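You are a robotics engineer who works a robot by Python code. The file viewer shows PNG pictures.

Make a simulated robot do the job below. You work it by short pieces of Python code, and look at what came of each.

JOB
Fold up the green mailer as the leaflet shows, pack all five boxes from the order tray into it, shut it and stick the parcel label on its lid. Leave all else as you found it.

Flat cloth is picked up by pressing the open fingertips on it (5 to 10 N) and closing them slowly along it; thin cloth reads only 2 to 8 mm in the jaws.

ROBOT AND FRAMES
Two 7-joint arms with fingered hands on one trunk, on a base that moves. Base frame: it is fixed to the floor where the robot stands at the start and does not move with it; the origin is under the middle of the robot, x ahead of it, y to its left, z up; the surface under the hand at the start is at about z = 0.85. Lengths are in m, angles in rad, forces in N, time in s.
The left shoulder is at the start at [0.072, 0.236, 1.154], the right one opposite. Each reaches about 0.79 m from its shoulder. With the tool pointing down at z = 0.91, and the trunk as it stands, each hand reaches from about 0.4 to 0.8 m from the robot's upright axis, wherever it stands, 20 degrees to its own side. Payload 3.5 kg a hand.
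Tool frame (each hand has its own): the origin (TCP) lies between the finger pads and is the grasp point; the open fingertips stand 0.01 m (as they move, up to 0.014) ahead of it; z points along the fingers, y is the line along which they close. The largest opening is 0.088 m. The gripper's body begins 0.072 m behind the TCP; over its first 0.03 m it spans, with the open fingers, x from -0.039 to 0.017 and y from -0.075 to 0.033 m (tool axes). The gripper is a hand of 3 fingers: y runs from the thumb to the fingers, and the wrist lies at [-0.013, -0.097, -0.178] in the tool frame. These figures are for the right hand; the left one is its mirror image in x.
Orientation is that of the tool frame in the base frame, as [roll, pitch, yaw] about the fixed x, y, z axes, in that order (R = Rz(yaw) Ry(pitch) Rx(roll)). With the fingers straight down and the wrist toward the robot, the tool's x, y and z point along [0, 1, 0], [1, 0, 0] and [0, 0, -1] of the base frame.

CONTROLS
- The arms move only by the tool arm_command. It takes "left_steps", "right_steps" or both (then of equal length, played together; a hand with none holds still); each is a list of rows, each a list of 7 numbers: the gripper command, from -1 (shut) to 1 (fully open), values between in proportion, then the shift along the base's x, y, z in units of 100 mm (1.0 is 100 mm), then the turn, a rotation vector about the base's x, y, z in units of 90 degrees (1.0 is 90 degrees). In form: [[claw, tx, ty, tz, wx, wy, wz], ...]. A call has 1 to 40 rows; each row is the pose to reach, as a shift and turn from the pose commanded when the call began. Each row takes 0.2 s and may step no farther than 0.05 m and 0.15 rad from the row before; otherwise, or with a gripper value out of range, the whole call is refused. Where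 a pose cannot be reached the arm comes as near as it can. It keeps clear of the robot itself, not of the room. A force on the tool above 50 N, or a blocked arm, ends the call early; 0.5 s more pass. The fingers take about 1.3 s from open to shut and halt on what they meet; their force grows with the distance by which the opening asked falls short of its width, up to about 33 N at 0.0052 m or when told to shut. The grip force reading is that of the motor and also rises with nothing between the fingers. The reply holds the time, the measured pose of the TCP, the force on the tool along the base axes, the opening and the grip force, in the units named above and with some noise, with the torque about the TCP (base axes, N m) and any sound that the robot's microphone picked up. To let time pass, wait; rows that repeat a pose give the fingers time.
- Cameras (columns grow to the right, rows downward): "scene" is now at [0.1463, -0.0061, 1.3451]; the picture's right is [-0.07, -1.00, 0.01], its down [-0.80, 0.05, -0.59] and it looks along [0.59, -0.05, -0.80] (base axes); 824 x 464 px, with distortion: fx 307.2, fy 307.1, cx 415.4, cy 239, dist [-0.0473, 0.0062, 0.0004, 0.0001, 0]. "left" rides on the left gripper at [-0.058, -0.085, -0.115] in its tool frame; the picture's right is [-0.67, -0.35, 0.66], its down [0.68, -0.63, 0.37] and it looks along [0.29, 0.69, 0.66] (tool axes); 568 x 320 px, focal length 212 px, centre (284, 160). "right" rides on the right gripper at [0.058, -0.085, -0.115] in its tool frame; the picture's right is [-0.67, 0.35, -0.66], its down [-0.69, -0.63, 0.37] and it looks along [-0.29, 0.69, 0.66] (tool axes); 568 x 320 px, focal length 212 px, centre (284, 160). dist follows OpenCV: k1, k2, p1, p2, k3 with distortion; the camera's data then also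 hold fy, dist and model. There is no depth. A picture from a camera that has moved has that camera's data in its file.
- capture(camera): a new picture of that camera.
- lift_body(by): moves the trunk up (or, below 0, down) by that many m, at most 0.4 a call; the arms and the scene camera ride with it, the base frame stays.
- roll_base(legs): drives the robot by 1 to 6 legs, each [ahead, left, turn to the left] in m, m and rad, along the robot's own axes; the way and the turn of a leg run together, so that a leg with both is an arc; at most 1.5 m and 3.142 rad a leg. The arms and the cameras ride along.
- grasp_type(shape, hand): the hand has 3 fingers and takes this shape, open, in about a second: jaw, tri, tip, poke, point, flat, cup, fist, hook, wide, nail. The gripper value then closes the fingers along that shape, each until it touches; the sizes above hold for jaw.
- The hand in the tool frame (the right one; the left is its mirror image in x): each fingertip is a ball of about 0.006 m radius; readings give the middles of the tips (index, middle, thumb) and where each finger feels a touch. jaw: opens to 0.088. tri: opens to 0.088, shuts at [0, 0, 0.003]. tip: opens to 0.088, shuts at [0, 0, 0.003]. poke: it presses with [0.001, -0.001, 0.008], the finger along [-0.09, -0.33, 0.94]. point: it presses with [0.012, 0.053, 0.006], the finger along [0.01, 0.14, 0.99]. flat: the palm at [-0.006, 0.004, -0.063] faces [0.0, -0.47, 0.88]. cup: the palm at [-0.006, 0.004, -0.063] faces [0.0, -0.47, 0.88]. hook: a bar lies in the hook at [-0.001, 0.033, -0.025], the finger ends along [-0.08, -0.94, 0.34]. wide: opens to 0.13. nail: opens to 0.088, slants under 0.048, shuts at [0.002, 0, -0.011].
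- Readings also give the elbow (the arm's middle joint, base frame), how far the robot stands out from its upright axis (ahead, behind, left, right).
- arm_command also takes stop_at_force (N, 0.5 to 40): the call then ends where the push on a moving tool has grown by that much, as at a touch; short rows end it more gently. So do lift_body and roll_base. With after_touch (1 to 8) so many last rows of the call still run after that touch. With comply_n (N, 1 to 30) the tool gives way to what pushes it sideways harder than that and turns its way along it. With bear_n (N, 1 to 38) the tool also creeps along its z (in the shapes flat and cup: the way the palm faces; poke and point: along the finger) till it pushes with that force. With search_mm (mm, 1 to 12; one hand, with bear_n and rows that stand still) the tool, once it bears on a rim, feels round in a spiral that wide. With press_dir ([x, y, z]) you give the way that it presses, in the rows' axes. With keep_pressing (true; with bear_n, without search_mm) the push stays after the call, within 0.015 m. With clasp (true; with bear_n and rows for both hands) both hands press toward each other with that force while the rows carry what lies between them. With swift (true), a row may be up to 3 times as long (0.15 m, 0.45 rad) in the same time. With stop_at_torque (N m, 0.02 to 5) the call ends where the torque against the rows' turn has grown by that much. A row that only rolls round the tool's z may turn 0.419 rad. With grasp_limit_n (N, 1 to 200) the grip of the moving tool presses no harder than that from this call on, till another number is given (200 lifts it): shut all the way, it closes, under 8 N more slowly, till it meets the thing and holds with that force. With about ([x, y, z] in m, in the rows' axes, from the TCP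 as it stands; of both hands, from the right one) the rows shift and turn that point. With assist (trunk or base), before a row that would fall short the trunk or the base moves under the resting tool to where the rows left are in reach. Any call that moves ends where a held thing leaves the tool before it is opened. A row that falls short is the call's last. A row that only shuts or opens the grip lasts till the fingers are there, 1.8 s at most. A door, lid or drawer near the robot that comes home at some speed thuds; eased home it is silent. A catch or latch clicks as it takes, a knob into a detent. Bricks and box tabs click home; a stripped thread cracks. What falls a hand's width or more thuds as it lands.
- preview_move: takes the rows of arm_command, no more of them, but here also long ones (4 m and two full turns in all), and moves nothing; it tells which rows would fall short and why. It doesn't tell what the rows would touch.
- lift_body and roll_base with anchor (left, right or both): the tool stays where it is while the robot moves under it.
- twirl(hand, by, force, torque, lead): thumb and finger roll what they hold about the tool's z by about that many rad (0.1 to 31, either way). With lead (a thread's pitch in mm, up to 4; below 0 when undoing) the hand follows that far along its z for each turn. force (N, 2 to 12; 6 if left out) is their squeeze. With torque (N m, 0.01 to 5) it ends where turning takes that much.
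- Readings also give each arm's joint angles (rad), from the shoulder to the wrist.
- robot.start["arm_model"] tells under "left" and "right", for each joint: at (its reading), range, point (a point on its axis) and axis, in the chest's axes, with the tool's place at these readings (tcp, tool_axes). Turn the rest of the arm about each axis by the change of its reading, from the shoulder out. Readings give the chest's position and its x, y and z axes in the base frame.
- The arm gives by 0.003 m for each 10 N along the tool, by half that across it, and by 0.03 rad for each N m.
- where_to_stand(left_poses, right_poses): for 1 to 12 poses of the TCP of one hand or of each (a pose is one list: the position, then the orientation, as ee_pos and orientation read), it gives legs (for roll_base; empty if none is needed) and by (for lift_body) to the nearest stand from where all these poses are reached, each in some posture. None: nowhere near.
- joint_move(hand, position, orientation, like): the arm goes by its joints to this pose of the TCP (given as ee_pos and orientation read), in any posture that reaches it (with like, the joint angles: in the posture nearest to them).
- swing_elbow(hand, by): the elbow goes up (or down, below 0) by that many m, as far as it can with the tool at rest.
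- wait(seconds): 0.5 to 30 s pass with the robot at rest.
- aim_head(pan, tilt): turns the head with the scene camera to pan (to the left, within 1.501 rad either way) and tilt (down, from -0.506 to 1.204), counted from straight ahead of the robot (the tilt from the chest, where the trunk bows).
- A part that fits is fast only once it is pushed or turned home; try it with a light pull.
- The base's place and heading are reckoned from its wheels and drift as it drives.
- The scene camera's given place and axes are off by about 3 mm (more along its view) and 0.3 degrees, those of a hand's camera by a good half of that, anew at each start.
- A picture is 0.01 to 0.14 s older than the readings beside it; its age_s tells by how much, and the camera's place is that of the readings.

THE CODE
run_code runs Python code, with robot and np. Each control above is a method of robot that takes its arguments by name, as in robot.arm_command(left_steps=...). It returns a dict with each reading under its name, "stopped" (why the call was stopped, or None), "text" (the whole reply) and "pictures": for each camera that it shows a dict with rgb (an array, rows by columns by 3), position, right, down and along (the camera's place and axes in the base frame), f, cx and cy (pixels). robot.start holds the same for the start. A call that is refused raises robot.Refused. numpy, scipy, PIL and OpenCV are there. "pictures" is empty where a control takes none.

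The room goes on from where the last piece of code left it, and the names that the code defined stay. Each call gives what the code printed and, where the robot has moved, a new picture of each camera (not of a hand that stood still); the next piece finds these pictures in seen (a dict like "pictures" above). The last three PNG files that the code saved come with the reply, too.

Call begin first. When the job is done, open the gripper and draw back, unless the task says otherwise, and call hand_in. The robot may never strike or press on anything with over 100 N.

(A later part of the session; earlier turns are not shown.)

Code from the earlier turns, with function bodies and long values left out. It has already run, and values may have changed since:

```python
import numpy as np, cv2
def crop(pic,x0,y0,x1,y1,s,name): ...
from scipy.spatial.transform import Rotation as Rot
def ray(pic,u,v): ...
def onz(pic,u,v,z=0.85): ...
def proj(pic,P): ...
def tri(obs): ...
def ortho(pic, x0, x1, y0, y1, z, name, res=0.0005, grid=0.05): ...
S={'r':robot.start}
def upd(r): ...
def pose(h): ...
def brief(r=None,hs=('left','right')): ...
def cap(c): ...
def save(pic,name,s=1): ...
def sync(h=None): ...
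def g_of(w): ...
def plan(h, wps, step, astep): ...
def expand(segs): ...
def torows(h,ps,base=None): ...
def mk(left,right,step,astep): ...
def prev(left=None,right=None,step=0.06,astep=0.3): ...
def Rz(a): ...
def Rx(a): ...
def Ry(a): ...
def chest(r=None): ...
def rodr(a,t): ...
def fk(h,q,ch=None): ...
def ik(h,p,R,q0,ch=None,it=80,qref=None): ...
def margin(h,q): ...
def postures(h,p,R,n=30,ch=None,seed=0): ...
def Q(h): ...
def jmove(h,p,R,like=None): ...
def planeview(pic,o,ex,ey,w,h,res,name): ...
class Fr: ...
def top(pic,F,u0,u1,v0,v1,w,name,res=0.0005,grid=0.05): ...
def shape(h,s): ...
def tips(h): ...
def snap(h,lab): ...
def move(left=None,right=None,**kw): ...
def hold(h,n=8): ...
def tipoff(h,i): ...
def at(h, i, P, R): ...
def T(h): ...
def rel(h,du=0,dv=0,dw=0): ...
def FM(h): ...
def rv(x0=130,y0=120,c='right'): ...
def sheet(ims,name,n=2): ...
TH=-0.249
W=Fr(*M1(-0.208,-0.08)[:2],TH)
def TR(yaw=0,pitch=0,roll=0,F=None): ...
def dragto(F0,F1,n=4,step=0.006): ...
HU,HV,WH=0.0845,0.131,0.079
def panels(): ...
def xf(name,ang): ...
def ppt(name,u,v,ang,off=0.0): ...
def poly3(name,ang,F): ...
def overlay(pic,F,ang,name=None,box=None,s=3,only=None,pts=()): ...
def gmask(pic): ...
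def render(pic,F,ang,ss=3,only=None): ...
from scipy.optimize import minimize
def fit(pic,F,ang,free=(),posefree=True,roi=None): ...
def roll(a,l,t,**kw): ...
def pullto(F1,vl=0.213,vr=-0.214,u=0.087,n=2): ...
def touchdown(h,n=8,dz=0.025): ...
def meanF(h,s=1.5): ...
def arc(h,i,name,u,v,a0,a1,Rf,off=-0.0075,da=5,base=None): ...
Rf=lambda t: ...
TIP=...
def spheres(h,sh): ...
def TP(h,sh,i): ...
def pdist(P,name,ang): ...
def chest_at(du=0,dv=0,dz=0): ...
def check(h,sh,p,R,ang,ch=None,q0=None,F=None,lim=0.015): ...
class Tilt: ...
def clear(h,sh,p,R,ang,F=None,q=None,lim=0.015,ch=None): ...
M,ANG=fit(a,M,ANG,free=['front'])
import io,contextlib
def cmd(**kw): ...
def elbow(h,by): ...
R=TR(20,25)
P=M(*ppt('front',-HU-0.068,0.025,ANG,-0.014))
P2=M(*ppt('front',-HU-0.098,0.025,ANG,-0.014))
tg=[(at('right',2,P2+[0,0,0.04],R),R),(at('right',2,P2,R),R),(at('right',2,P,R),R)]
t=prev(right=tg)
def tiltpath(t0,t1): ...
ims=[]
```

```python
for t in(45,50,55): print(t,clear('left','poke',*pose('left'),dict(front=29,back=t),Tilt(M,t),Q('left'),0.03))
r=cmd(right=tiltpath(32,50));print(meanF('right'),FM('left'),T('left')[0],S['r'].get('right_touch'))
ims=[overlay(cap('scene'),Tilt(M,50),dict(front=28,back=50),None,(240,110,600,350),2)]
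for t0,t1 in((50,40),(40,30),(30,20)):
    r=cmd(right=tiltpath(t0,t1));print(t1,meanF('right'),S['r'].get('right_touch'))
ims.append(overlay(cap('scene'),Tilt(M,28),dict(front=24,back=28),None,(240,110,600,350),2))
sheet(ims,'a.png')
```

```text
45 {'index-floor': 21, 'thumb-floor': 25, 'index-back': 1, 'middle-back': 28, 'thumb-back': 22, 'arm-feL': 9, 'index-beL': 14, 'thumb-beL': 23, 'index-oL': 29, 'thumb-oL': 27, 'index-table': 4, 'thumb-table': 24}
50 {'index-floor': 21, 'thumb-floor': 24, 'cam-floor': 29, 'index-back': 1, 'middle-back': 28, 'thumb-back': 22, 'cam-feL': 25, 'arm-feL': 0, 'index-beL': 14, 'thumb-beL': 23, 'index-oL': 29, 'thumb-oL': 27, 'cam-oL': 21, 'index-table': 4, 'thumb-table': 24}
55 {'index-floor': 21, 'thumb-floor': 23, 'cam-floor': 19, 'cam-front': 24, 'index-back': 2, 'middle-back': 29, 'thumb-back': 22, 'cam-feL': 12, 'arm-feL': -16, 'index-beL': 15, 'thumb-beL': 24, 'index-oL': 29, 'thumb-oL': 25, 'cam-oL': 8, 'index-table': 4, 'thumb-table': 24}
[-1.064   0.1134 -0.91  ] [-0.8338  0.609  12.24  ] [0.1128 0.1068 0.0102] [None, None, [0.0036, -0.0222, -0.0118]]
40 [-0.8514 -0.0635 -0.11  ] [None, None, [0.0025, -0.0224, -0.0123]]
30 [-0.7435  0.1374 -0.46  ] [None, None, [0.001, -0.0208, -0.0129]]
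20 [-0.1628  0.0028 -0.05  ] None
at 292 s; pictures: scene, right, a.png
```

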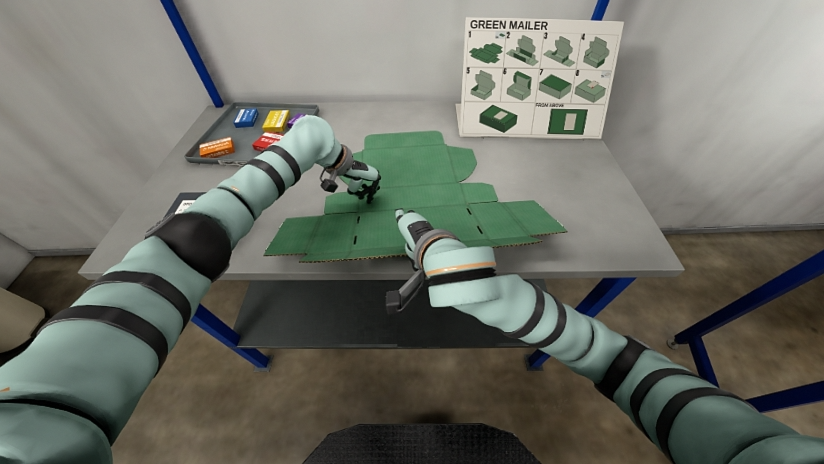

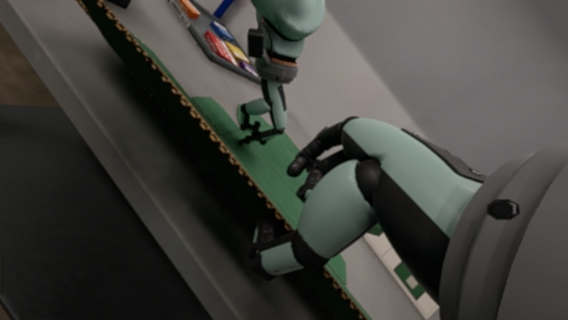

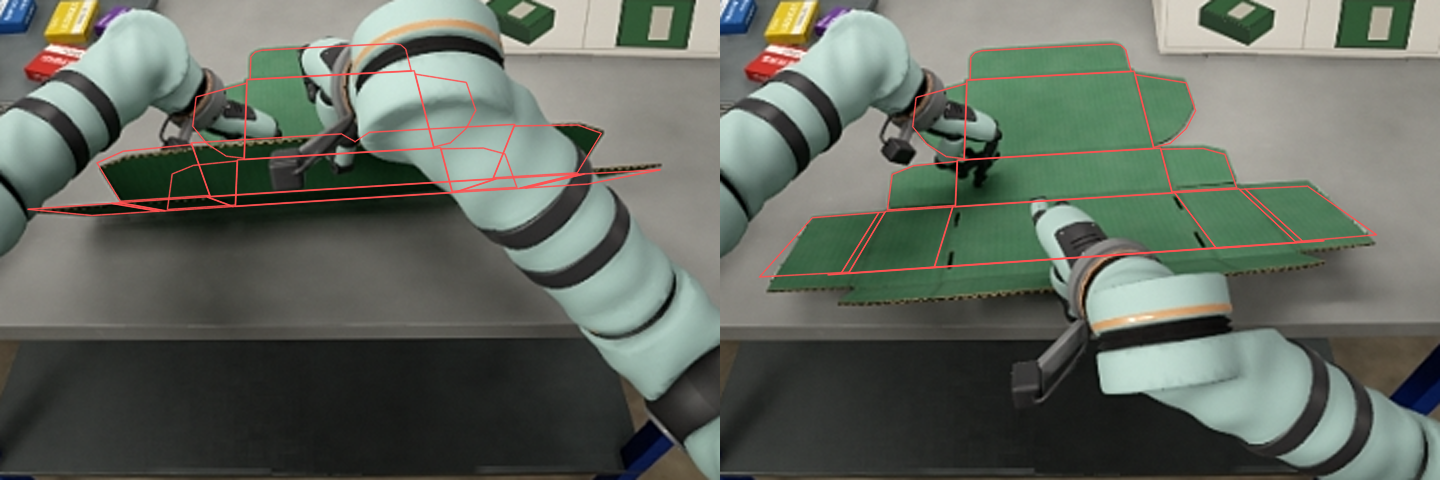

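```python
cmd(right=[(rel('right',-0.03,0,0.0),None),(rel('right',-0.035,0,0.06),None),(W(0.0,-0.36,0.2),TR(20,15))])
cmd(left=[(rel('left',-0.003,0,0.03),None)],step=0.003)
cmd(left=[(rel('left',-0.03,0.02,0.06),None),(W(0.05,0.36,0.24),TR(-30,0))])
a=cap('scene');M,ANG=fit(a,M,dict(front=23,back=20,lid=-2),free=['front','back','lid'])
overlay(a,M,ANG,'a.png',(220,60,600,340),3.2);print(Q('left'),Q('right'))
```

```text
fit 2709 [ 0.1338 -0.0094] 5.39 {'front': np.float64(57.3), 'back': np.float64(-2.9), 'lid': np.float64(-2.8)}
[ 0.841  1.58  -0.482  1.773  2.11  -1.311  0.279] [ 0.339  0.82   0.408  2.171  1.676 -1.869  0.627]
at 303 s; pictures: scene, right, left, a.png
```

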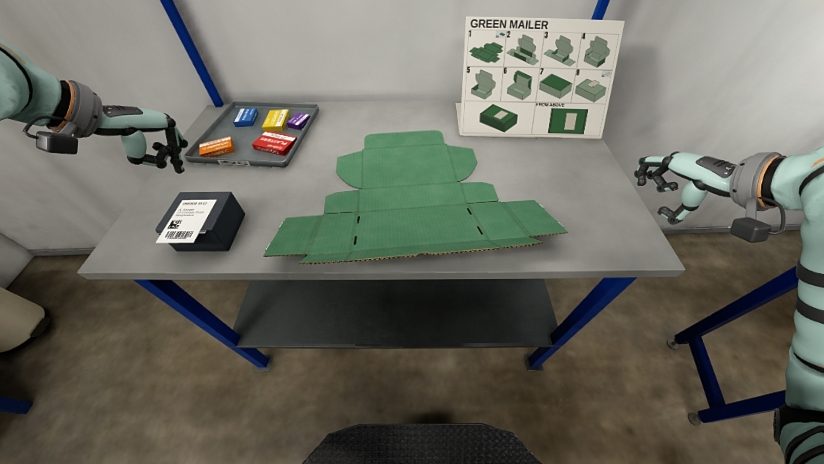

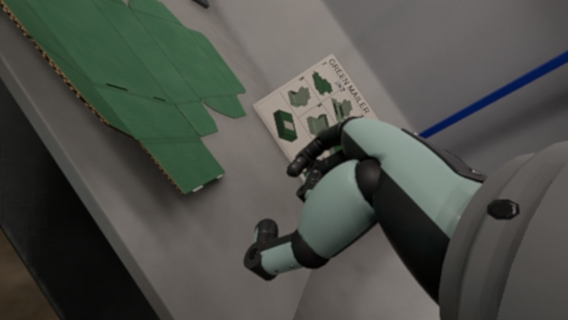

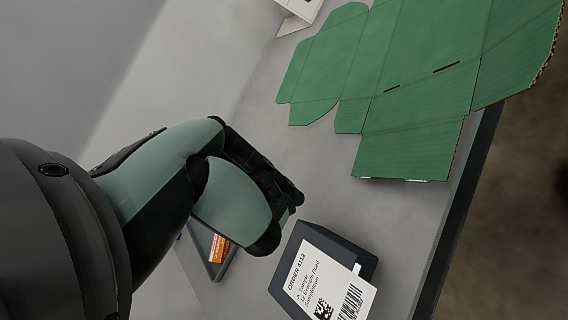

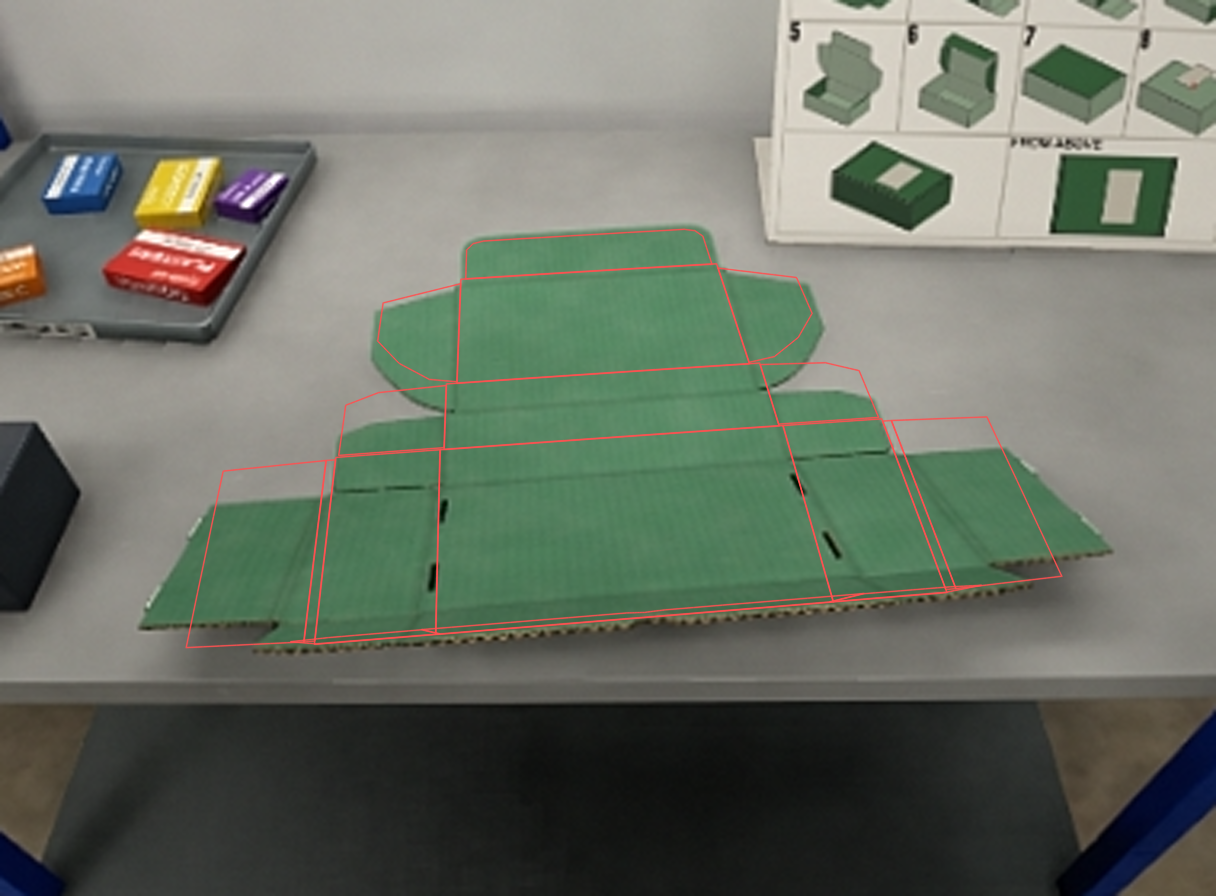

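```python
M=Fr(*W(0.0904,-0.0103)[:2],TH+np.radians(4.63))
def fitT(pic,F,t,ang,free=()):
    g=gmask(pic);wt=cv2.dilate((render(pic,Tilt(F,t),dict(ang,back=t))>0).astype(np.uint8),np.ones((31,31),np.uint8))
    def un(x): return Fr(*F(x[0]*1e-3,x[1]*1e-3)[:2],F.th+x[2]*4e-3),t+x[3]
    def cost(x):
        F2,t2=un(x);return float((wt*(render(pic,Tilt(F2,t2),dict(ang,back=t2),ss=2)-g)**2).sum())
    res=minimize(cost,np.zeros(4),method='Nelder-Mead',options=dict(initial_simplex=np.vstack([np.zeros(4),np.eye(4)*3]),xatol=0.2,fatol=0.5))
    F2,t2=un(res.x);print(res.fun,W.inv(F2.o),np.degrees(F2.th-TH),t2);return F2,t2
ANG=dict(front=23)
M,t0=fitT(a,M,22,ANG)
ch=chest_at(0.03)
q=Q('right');q=np.array([0.9,0.6,-0.6,1.3,0.5,-0.8,0.5])
for b in(20,45,70,90,113):
    an=dict(ANG,back=b,lid=min(14,(b-20)*0.6),fR=min(10,(b-20)*0.4))
    R=TR(5,0,68);P=M(*ppt('fR',0.25,-0.158,an,-0.0075))
    q=check('right','jaw',P-R.apply(TP('right','jaw',0)),R,an,ch,q0=q)
    check('left','poke',M(-0.02,0.03,0.01),TR(-30,10),an,ch)
```

```text
242.56543847280395 [ 0.0941 -0.0123  0.    ] 5.314264112370844 21.977974005035197
right e 0.056 m 0.34 [ 1.09  0.36 -0.25  0.37  2.23 -1.13  0.01] {'thumb-beR': 14, 'index-fR': -7, 'middle-fR': 5}
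left e 0.000 m 0.64 [ 0.85  0.62 -0.98  1.87  0.74 -1.27  1.17] {'index-floor': -2, 'thumb-floor': 15, 'index-table': 1}
right e 0.000 m 0.72 [ 0.97  0.57 -0.34  0.88  2.14 -1.06  0.38] {'index-fR': -8, 'middle-fR': 8}
left e 0.000 m 0.64 [ 0.85  0.62 -0.98  1.87  0.74 -1.27  1.17] {'index-floor': -2, 'thumb-floor': 15, 'index-table': 1}
right e 0.000 m 0.81 [ 0.77  0.76 -0.37  1.37  2.05 -0.94  0.66] {'index-fR': -7, 'middle-fR': 3}
left e 0.000 m 0.64 [ 0.85  0.62 -0.98  1.87  0.74 -1.27  1.17] {'index-floor': -2, 'thumb-floor': 15, 'index-table': 1}
right e 0.000 m 0.86 [ 0.6   0.88 -0.35  1.66  1.99 -0.84  0.77] {'index-fR': -3, 'middle-fR': -2}
left e 0.000 m 0.64 [ 0.85  0.62 -0.98  1.87  0.74 -1.27  1.17] {'index-floor': -2, 'thumb-floor': 15, 'index-table': 1}
right e 0.000 m 0.63 [ 0.39  0.96 -0.3   1.88  1.93 -0.75  0.77] {'index-fR': 0, 'middle-fR': -7}
left e 0.000 m 0.64 [ 0.85  0.62 -0.98  1.87  0.74 -1.27  1.17] {'index-floor': -2, 'thumb-floor': 15, 'index-table': 1}
at 303 s; pictures: none, as the robot has not moved
```

```python
roll(0.06,0,0)
R=TR(-30,10)
wp=[(Tilt(M,22)(-0.02,0.03,0.06),R)]+[(Tilt(M,t)(-0.02,0.03,0.012),R) for t in (22,)]
cmd(left=wp)
cmd(left=[(Tilt(M,t)(-0.02,0.03,0.012),R) for t in np.linspace(20,2,10)])
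touchdown('left',14)
shape('right','jaw')
a=cap('scene')
def handmask(pic,hs=('left','right'),grow=0.012):
    m=np.ones(pic['rgb'].shape[:2],np.uint8)
    for h in hs:
        sh=S['r'][h+'_shape'];sh=sh if sh in TIP else 'jaw';p,R=pose(h)
        L=[(p+R.apply(x[1]),x[2]) for x in spheres(h,sh)]+[(t,0.008) for t in tips(h)]
        pts=fk(h,Q(h))[2]
        L+=[(pts[5]*(1-s)+pts[3]*s,0.047) for s in np.linspace(0,1,16)]+[(pts[3]*(1-s)+pts[2]*s,0.055) for s in np.linspace(0,0.7,8)]
        for P,r in L:
            z=(P-pic['position'])@pic['along']
            if z<0.08 or np.linalg.norm(P-pic['position'])>2.2*z: continue
            q=proj(pic,P)[0];cv2.circle(m,(int(q[0]),int(q[1])),int((r+grow)*pic['f']/z),0,-1)
    return m
M,ANG=fit(a,M,dict(front=23,back=20,lid=-2),free=['back','lid'],roi=handmask(a))
overlay(a,M,ANG,'a.png',(220,80,600,380),3.2);
```

```text
base [-0.3933 -0.0124] -0.1 None
left down [0.009  0.0499 0.0468] [-0.3184  0.8002 12.03  ] [ 0.843  0.658 -1.031  1.99   0.716 -1.33   1.283]
fit 547 [ 0.0933 -0.0131] 5.61 {'back': np.float64(21.0), 'lid': np.float64(-2.2)}
at 315 s; pictures: scene, right, left, a.png
```

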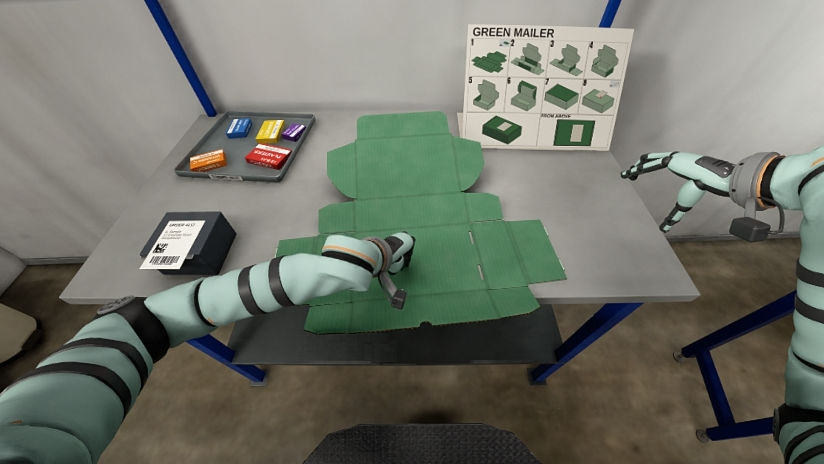

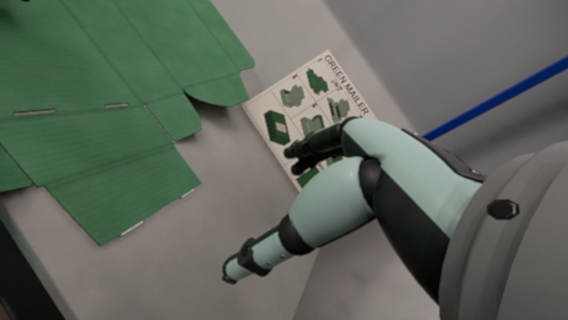

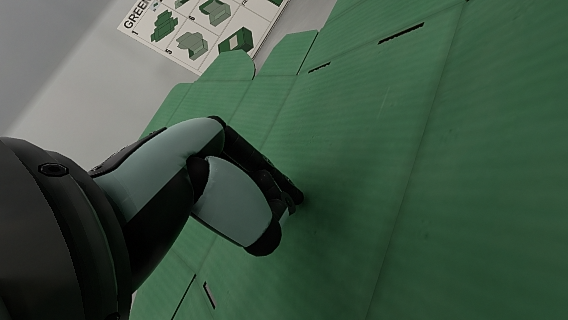

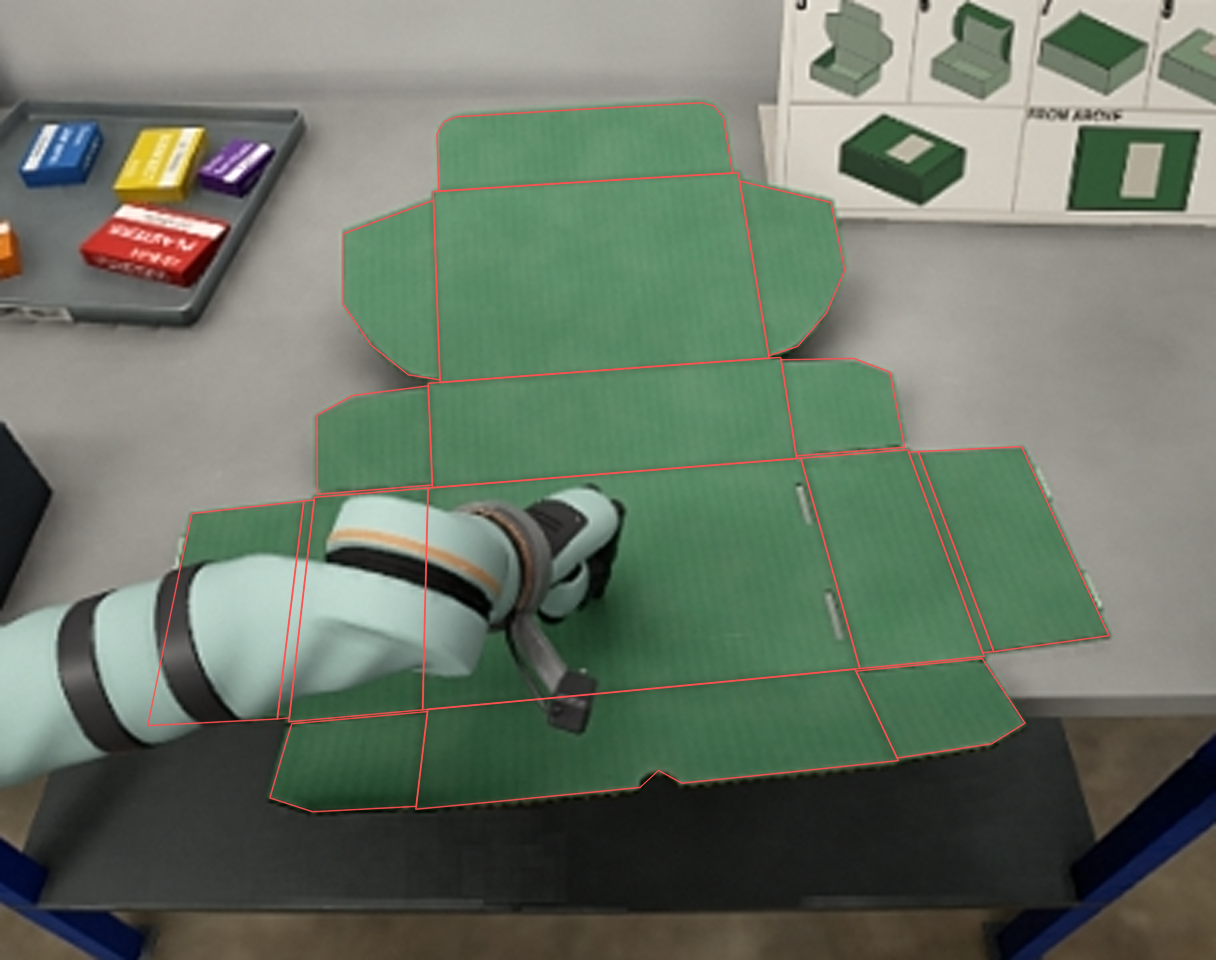

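```python
def RV(a,F=None): return Rot.from_rotvec((F or M).R.apply([0,1,0])*np.radians(a))
def RU(a,F=None): return Rot.from_rotvec((F or M).R.apply([1,0,0])*np.radians(a))
R=RV(15)*TR(-8,0,68,M)
P=M(*ppt('fR',0.245,-0.16,ANG,-0.016));Pp=M(*ppt('fR',0.245,-0.215,ANG,-0.016))
q=check('right','jaw',at('right',0,Pp,R),R,ANG,q0=[1.0,0.6,-0.5,1.0,2.0,-1.0,0.4])
check('right','jaw',at('right',0,P,R),R,ANG,q0=q)
tg=[(at('right',0,Pp+W.R.apply([-0.08,-0.06,0.1]),R),R)]
t=prev(right=tg+[(at('right',0,Pp,R),R),(at('right',0,P,R),R)])
if 'every row' in t:
    cmd(right=tg);print(Q('right'),W.inv(S['r']['right_elbow']))
```

```text
right e 0.016 m 0.37 [ 1.11  0.51 -0.49  0.4   2.26 -1.12  0.36] {}
right e 0.000 m 0.34 [ 1.15  0.43 -0.52  0.38  2.21 -1.02  0.36] {'index-fR': -9, 'middle-fR': 11}
right hand would fall short: row 8 (row 8: the arm is stretched; short by 0.007 m and 0.0 rad; another posture of the arm reaches the last pose; with assist the robot looks for a place from which the rows are in reach)
right fingertips at the last pose, as now bent (base frame): [[0.659, -0.493, 0.889], [0.648, -0.495, 0.878], [0.566, -0.466, 0.911]]
at 315 s; pictures: scene
```

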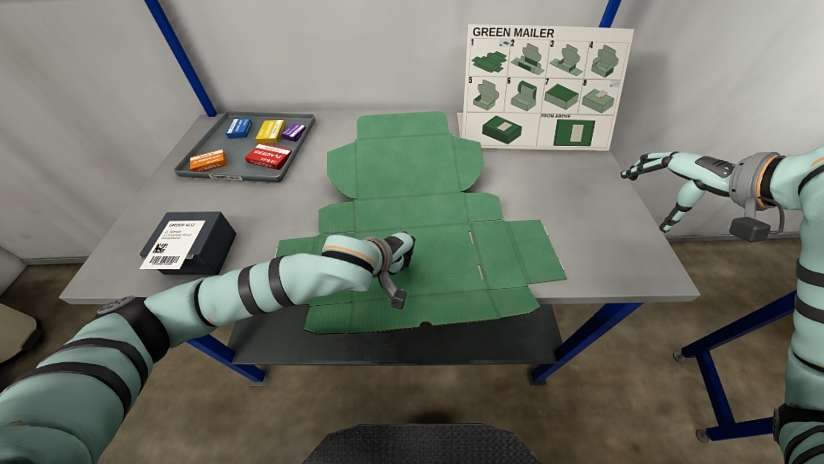

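```python
R=RV(14)*TR(-22,0,72,M)
P=M(*ppt('fR',0.242,-0.163,ANG,-0.017));Pp=M(*ppt('fR',0.235,-0.215,ANG,-0.017))
q=check('right','jaw',at('right',0,Pp,R),R,ANG,q0=[1.0,0.6,-0.5,1.0,2.0,-1.0,0.4])
check('right','jaw',at('right',0,P,R),R,ANG,q0=q)
tg=[(at('right',0,Pp+W.R.apply([-0.08,-0.06,0.1]),R),R)]
t=prev(right=tg+[(at('right',0,Pp,R),R),(at('right',0,P,R),R)])
if 'every row' in t:
    cmd(right=tg);print(Q('right'),W.inv(S['r']['right_elbow']))
    cmd(right=[(at('right',0,Pp,R),R)],step=0.015);print(Q('right'),W.inv(S['r']['right_elbow']),T('right'),FM('right'))
```

```text
right e 0.000 m 0.86 [ 0.89  0.6  -0.54  0.9   1.85 -0.66  0.73] {}
right e 0.000 m 0.91 [ 0.93  0.56 -0.65  0.95  1.7  -0.55  0.9 ] {'index-fR': -9, 'middle-fR': 11}
every row is in reach
right fingertips at the last pose, as now bent (base frame): [[0.655, -0.496, 0.887], [0.646, -0.495, 0.876], [0.572, -0.446, 0.906]]
[ 0.607  0.405  0.271  1.564  1.44  -1.485  1.269] [-0.1703 -0.355   0.0942]
[ 0.812  0.255  0.237  0.958  1.297 -1.098  0.77 ] [-0.1205 -0.2972  0.1208] [[ 0.2282 -0.215   0.0356]
 [ 0.2244 -0.2196  0.0233]
 [ 0.1361 -0.1806  0.0538]] [ 0.0838  0.1139 -0.2   ]
at 321 s; pictures: scene, right
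```

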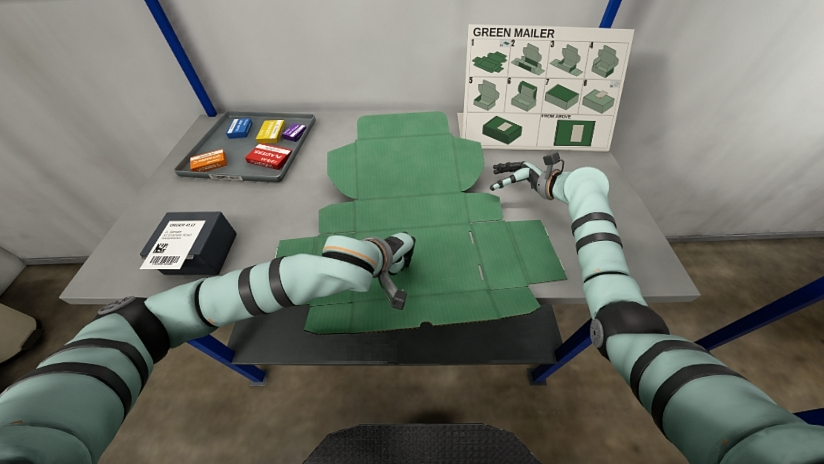

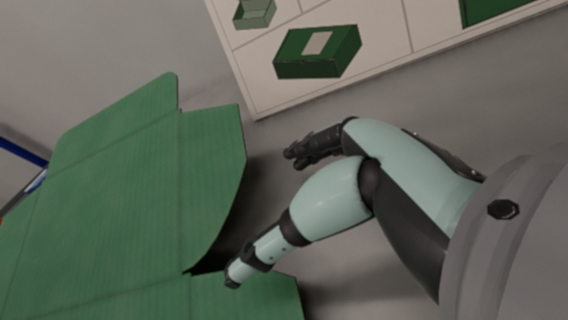

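```python
P=M(*ppt('fR',0.245,-0.156,ANG,-0.017))
cmd(right=[(at('right',0,P,R),R)],step=0.008);print(FM('right'),S['r'].get('right_touch'))
def lidpath(b0,b1,u=0.248):
    wp=[]
    for b in np.linspace(b0,b1,int(abs(b1-b0)/3)+2)[1:]:
        s=np.clip((b-21)/22,0,1);an=dict(ANG,back=b,lid=-2+14*s,fR=8*s)
        k=np.clip((b-21)/85,0,1);R=RV(14-26*k)*TR(-22+14*k,0,72+6*k,M)
        wp.append((at('right',0,M(*ppt('fR',u,-0.156,an,-0.0075)),R),R))
    return wp,an
ims=[]
for b0,b1 in((20,45),(45,70)):
    wp,an=lidpath(b0,b1);r=cmd(right=wp);print(b1,meanF('right'),FM('left'),S['r'].get('right_touch'),W.inv(S['r']['right_elbow']))
    ims.append(overlay(cap('scene'),M,an,None,(240,20,600,350),2))
sheet(ims,'a.png')
```

```text
[-0.0322 -1.1176 -0.6   ] [[0.0128, 0.0325, -0.0349], None, None]
45 [ 1.2737 -1.3234 -0.46  ] [ 2.4477 -0.2647 13.36  ] [[0.0085, 0.035, -0.0272], None, None] [-0.1568 -0.3011  0.0907]
70 [ 1.5911 -1.0829  0.27  ] [-1.4746  0.251  13.44  ] [[0.0056, 0.0368, 0.005], None, None] [-0.2003 -0.3211  0.0685]
at 331 s; pictures: scene, right, a.png
```

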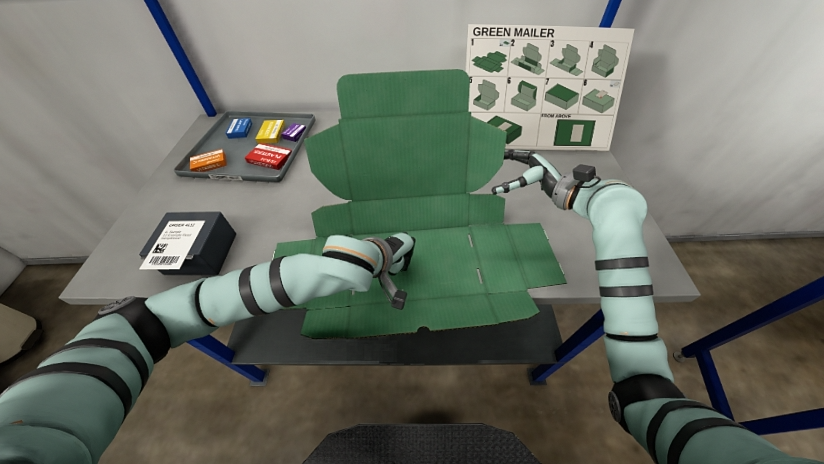

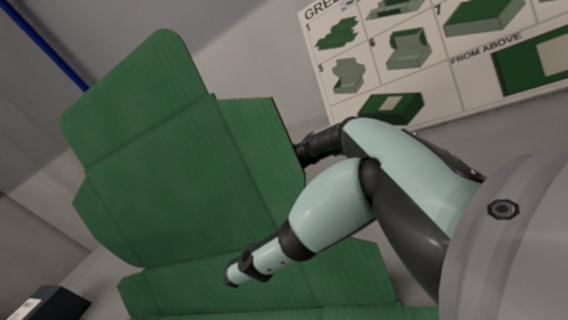

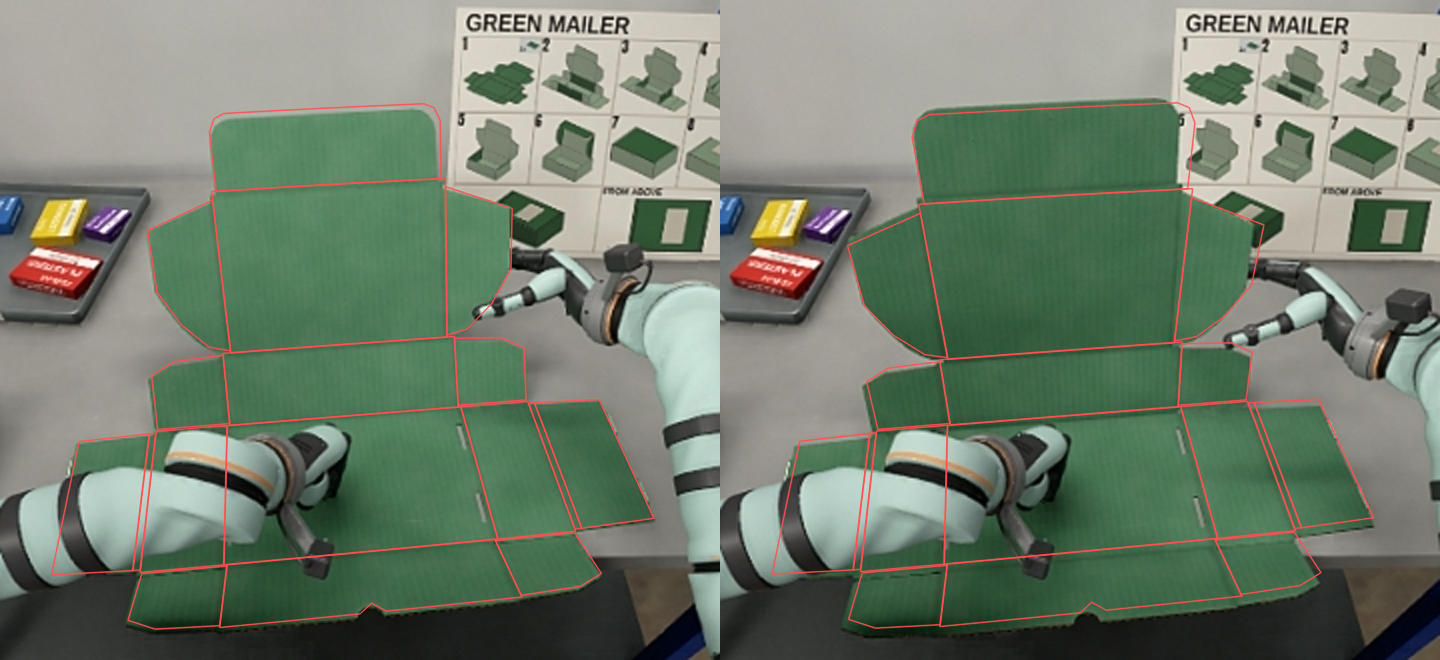

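```python
a=cap('scene');M,an=fit(a,M,an,free=['back','lid','fR'],roi=handmask(a))
print(clear('left','poke',*pose('left'),dict(ANG,back=115,lid=14),M,Q('left'),0.03))
def lidpath(b0,b1,u=0.25,v=-0.15):
    wp=[]
    for b in np.linspace(b0,b1,int(abs(b1-b0)/3)+2)[1:]:
        an=dict(ANG,back=b,lid=11,fR=10)
        k=np.clip((b-21)/85,0,1);R=RV(14-26*k)*TR(-22+14*k,0,72+6*k,M)
        wp.append((at('right',0,M(*ppt('fR',u,v,an,-0.0075)),R),R))
    return wp,an
ims=[]
for b0,b1 in((70,90),(90,108)):
    wp,an=lidpath(b0,b1);r=cmd(right=wp);print(b1,meanF('right'),FM('left'),S['r'].get('right_touch'),W.inv(S['r']['right_elbow']))
    a=cap('scene');M,an=fit(a,M,an,free=['back','lid','fR'],roi=handmask(a))
    ims.append(overlay(a,M,an,None,(240,20,600,350),2))
sheet(ims,'a.png')
```

```text
fit 977 [ 0.0844 -0.0098] 5.36 {'back': np.float64(61.8), 'lid': np.float64(11.6), 'fR': np.float64(19.0)}
{'index-floor': -3, 'thumb-floor': 14, 'middle-back': 28, 'index-lid': 28, 'middle-lid': 20, 'palm-lid': 20, 'wrist-lid': 12, 'arm-lid': 18, 'wrist-tuck': 12, 'arm-tuck': 17, 'wrist-fL': 15, 'arm-fL': 21, 'index-table': 0, 'thumb-table': 16}
90 [ 1.3767 -1.6164 -0.23  ] [-4.9989  2.2536 14.25  ] [[0.0051, 0.0394, 0.0053], None, None] [-0.2498 -0.3214  0.0446]
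fit 909 [ 0.0847 -0.01  ] 5.26 {'back': np.float64(87.0), 'lid': np.float64(6.0), 'fR': np.float64(22.4)}
108 [ 0.7285 -0.3807  0.28  ] [ 1.9574 -1.1074 12.41  ] [[0.0052, 0.0384, 0.0064], None, None] [-0.3004 -0.3193  0.0315]
fit 319 [ 0.078  -0.0083] 3.73 {'back': np.float64(102.8), 'lid': np.float64(6.5), 'fR': np.float64(25.3)}
at 344 s; pictures: scene, right, a.png
```

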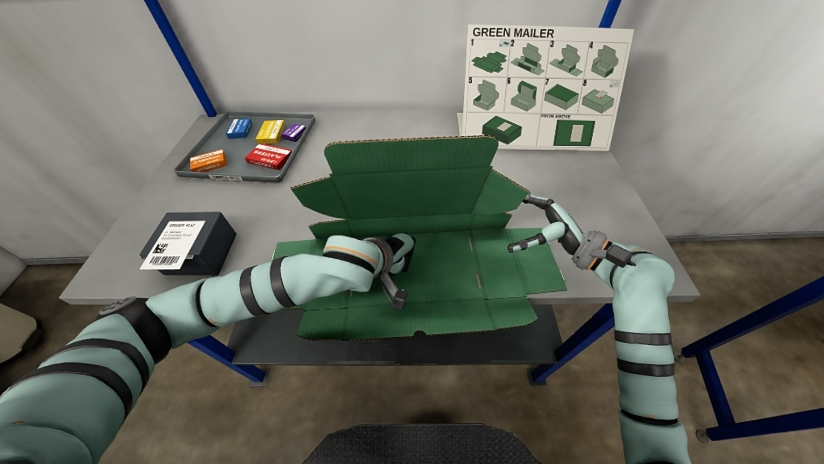

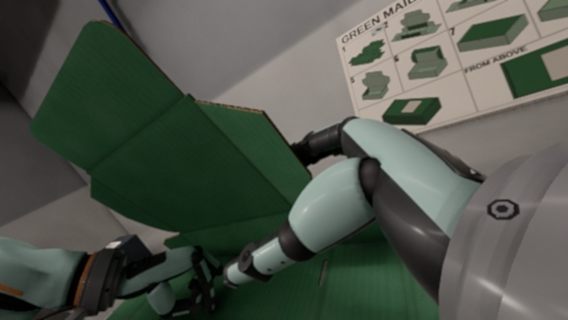

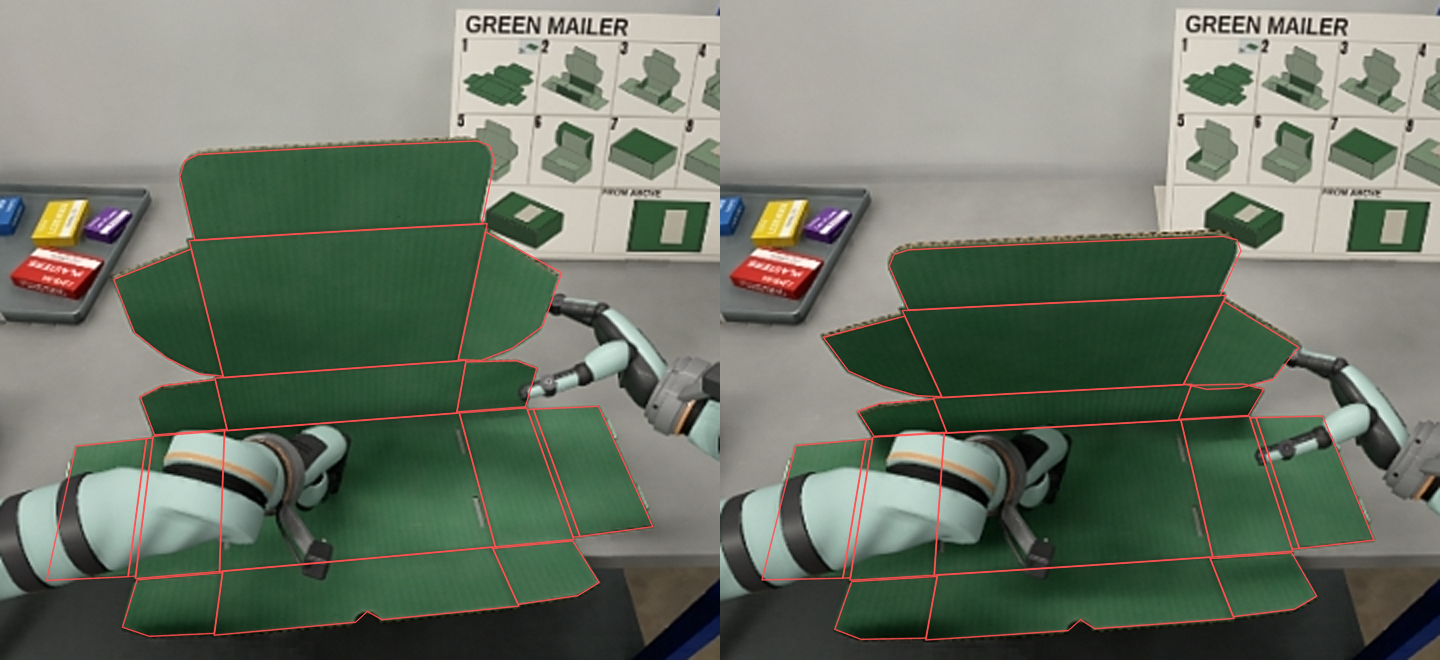

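```python
wp,an=lidpath(103,70);r=cmd(right=wp);print(meanF('right',3),S['r'].get('right_touch'))
a=cap('scene');M,an=fit(a,M,dict(ANG,back=82,lid=0,fR=5),free=['back','lid','fR','tuck'],roi=handmask(a))
overlay(a,M,an,'a.png',(240,20,600,350),3);
```

```text
[ 0.1596 -0.0924 -0.24  ] None
fit 982 [ 0.0776 -0.0084] 3.67 {'back': np.float64(76.5), 'lid': np.float64(-0.5), 'fR': np.float64(10.2), 'tuck': np.float64(2.4)}
at 352 s; pictures: scene, right, a.png
```

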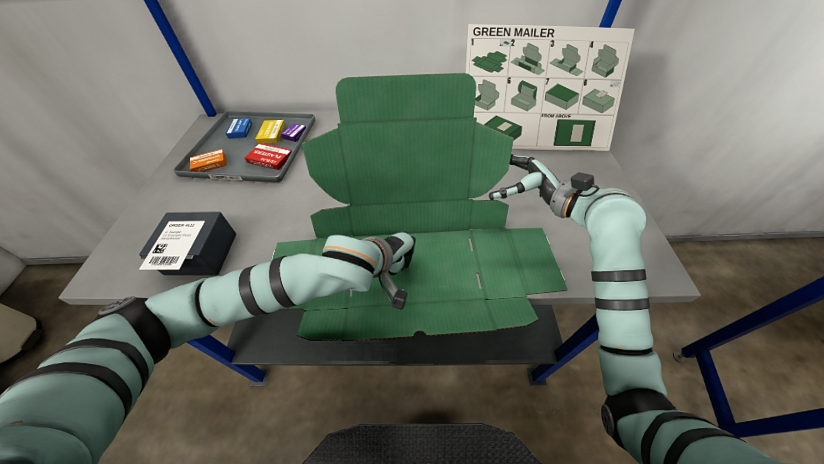

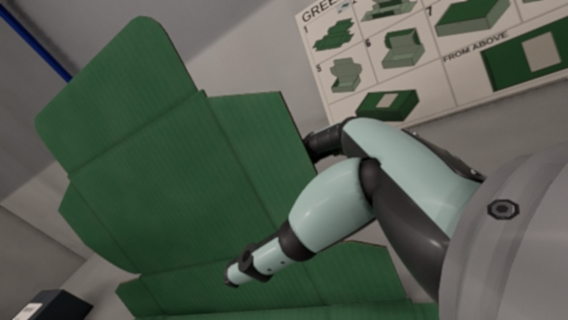

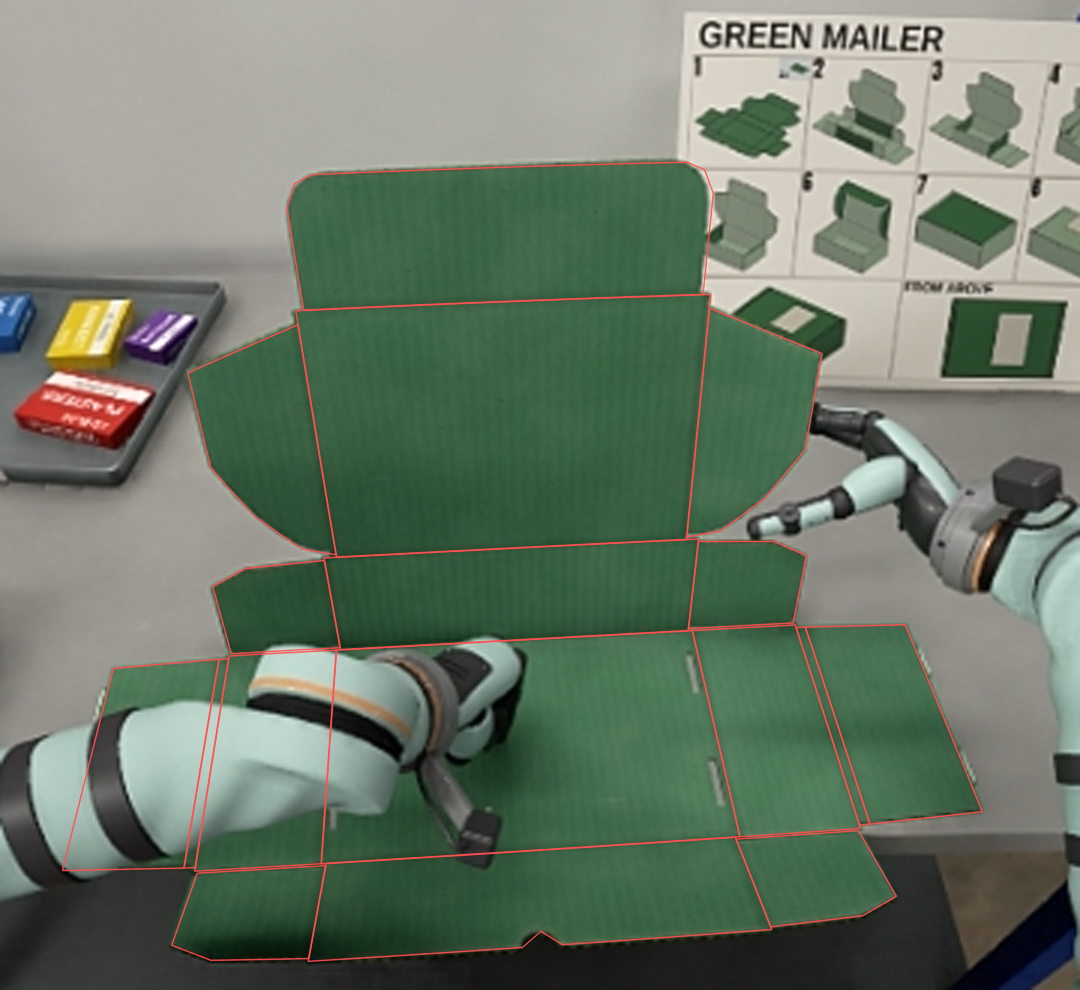

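```python
def lidpath(b0,b1,u=0.25,v=-0.142):
    wp=[]
    for b in np.linspace(b0,b1,int(abs(b1-b0)/3)+2)[1:]:
        an=dict(ANG,back=b,lid=6.5,fR=22)
        R=RV(-10)*TR(-2,0,78,M)
        wp.append((at('right',0,M(*ppt('fR',u,v,an,-0.0075)),R),R))
    return wp,an
wp,an=lidpath(66,104);r=cmd(right=wp);print(meanF('right'),FM('left'),S['r'].get('right_touch'))
a=cap('scene');M,an=fit(a,M,an,free=['back','lid','fR'],roi=handmask(a));ims=[overlay(a,M,an,None,(240,50,600,380),2)]
wp,an=lidpath(104,114);r=cmd(right=wp);print(meanF('right'),FM('left'),S['r'].get('right_touch'),W.inv(S['r']['right_elbow']))
a=cap('scene');M,an=fit(a,M,an,free=['back','lid','fR'],roi=handmask(a));ims.append(overlay(a,M,an,None,(240,50,600,380),2))
sheet(ims,'a.png')
```

```text
[ 0.732  -0.7583  0.19  ] [-3.0241  2.0791 14.54  ] [None, [-0.0095, 0.0461, 0.0049], None]
fit 800 [ 0.0752 -0.007 ] 4.05 {'back': np.float64(101.8), 'lid': np.float64(6.5), 'fR': np.float64(25.1)}
[ 0.935  -0.9593  0.15  ] [-2.5688  1.7927 13.39  ] [None, [-0.0102, 0.0448, 0.0047], None] [-0.3188 -0.3279  0.0347]
fit 254 [ 0.0755 -0.0072] 3.97 {'back': np.float64(113.6), 'lid': np.float64(6.5), 'fR': np.float64(24.6)}
at 361 s; pictures: scene, right, a.png
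```

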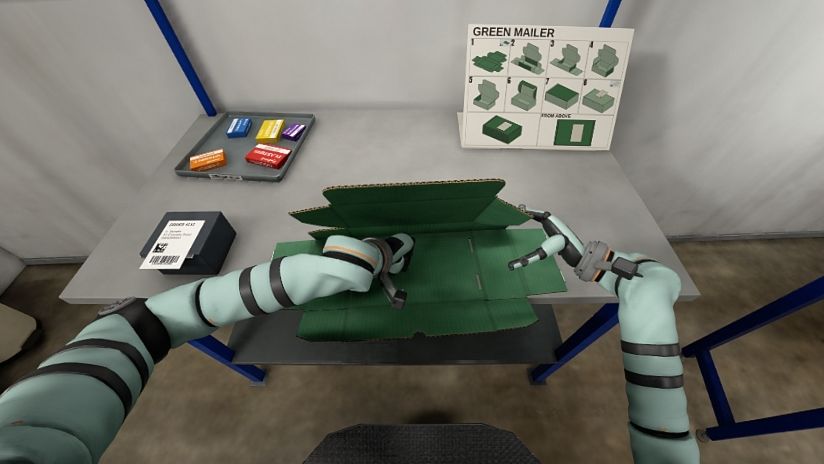

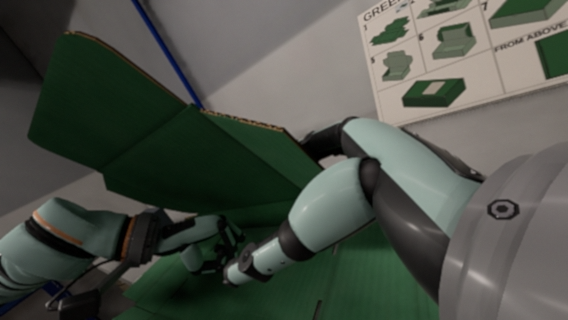

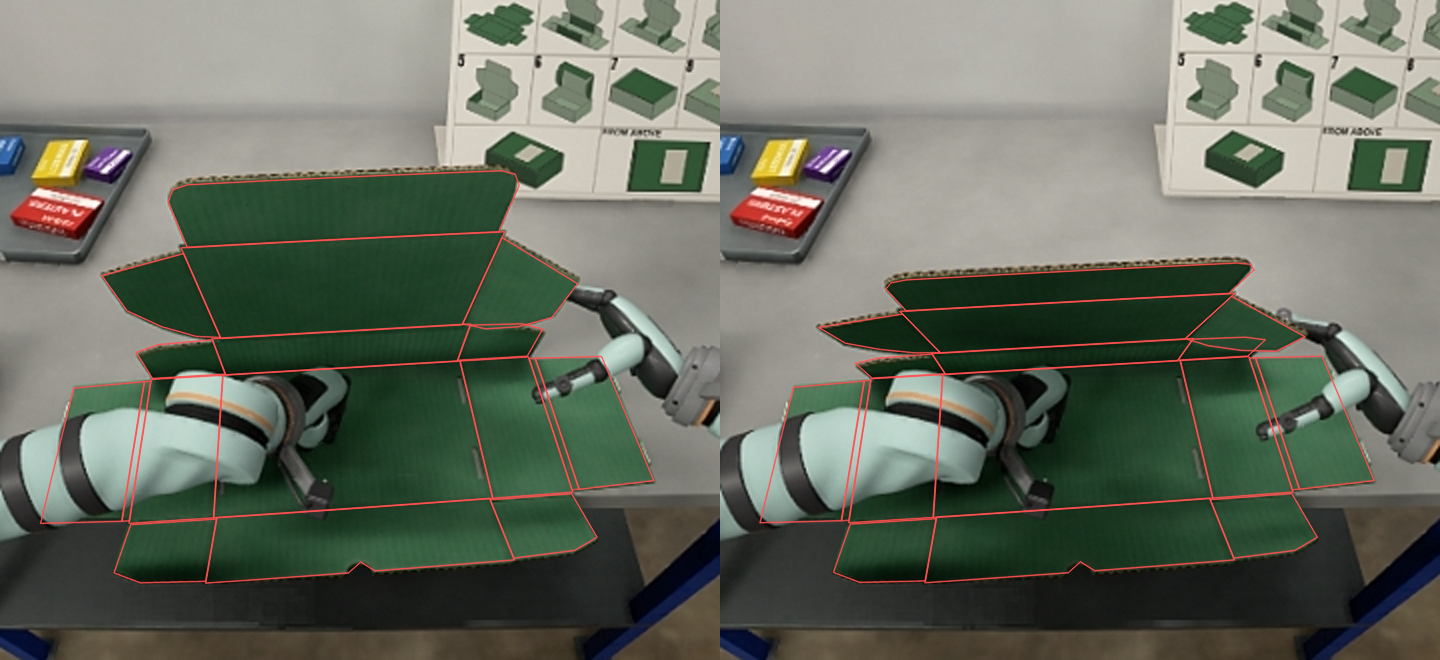

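```python
wp,an=lidpath(114,116.5);r=cmd(right=wp);meanF('right',1)
wp,an=lidpath(116,76);r=cmd(right=wp);print(meanF('right',3),S['r'].get('right_touch'))
a=cap('scene');M,an=fit(a,M,dict(ANG,back=89,lid=0,fR=10),free=['back','lid','fR','tuck'],roi=handmask(a))
overlay(a,M,an,'a.png',(240,20,600,350),3);
```

```text
[0.0385 0.068  0.07  ] None
fit 901 [ 0.0756 -0.0076] 3.69 {'back': np.float64(91.4), 'lid': np.float64(0.9), 'fR': np.float64(14.4), 'tuck': np.float64(0.5)}
at 371 s; pictures: scene, right, a.png
```

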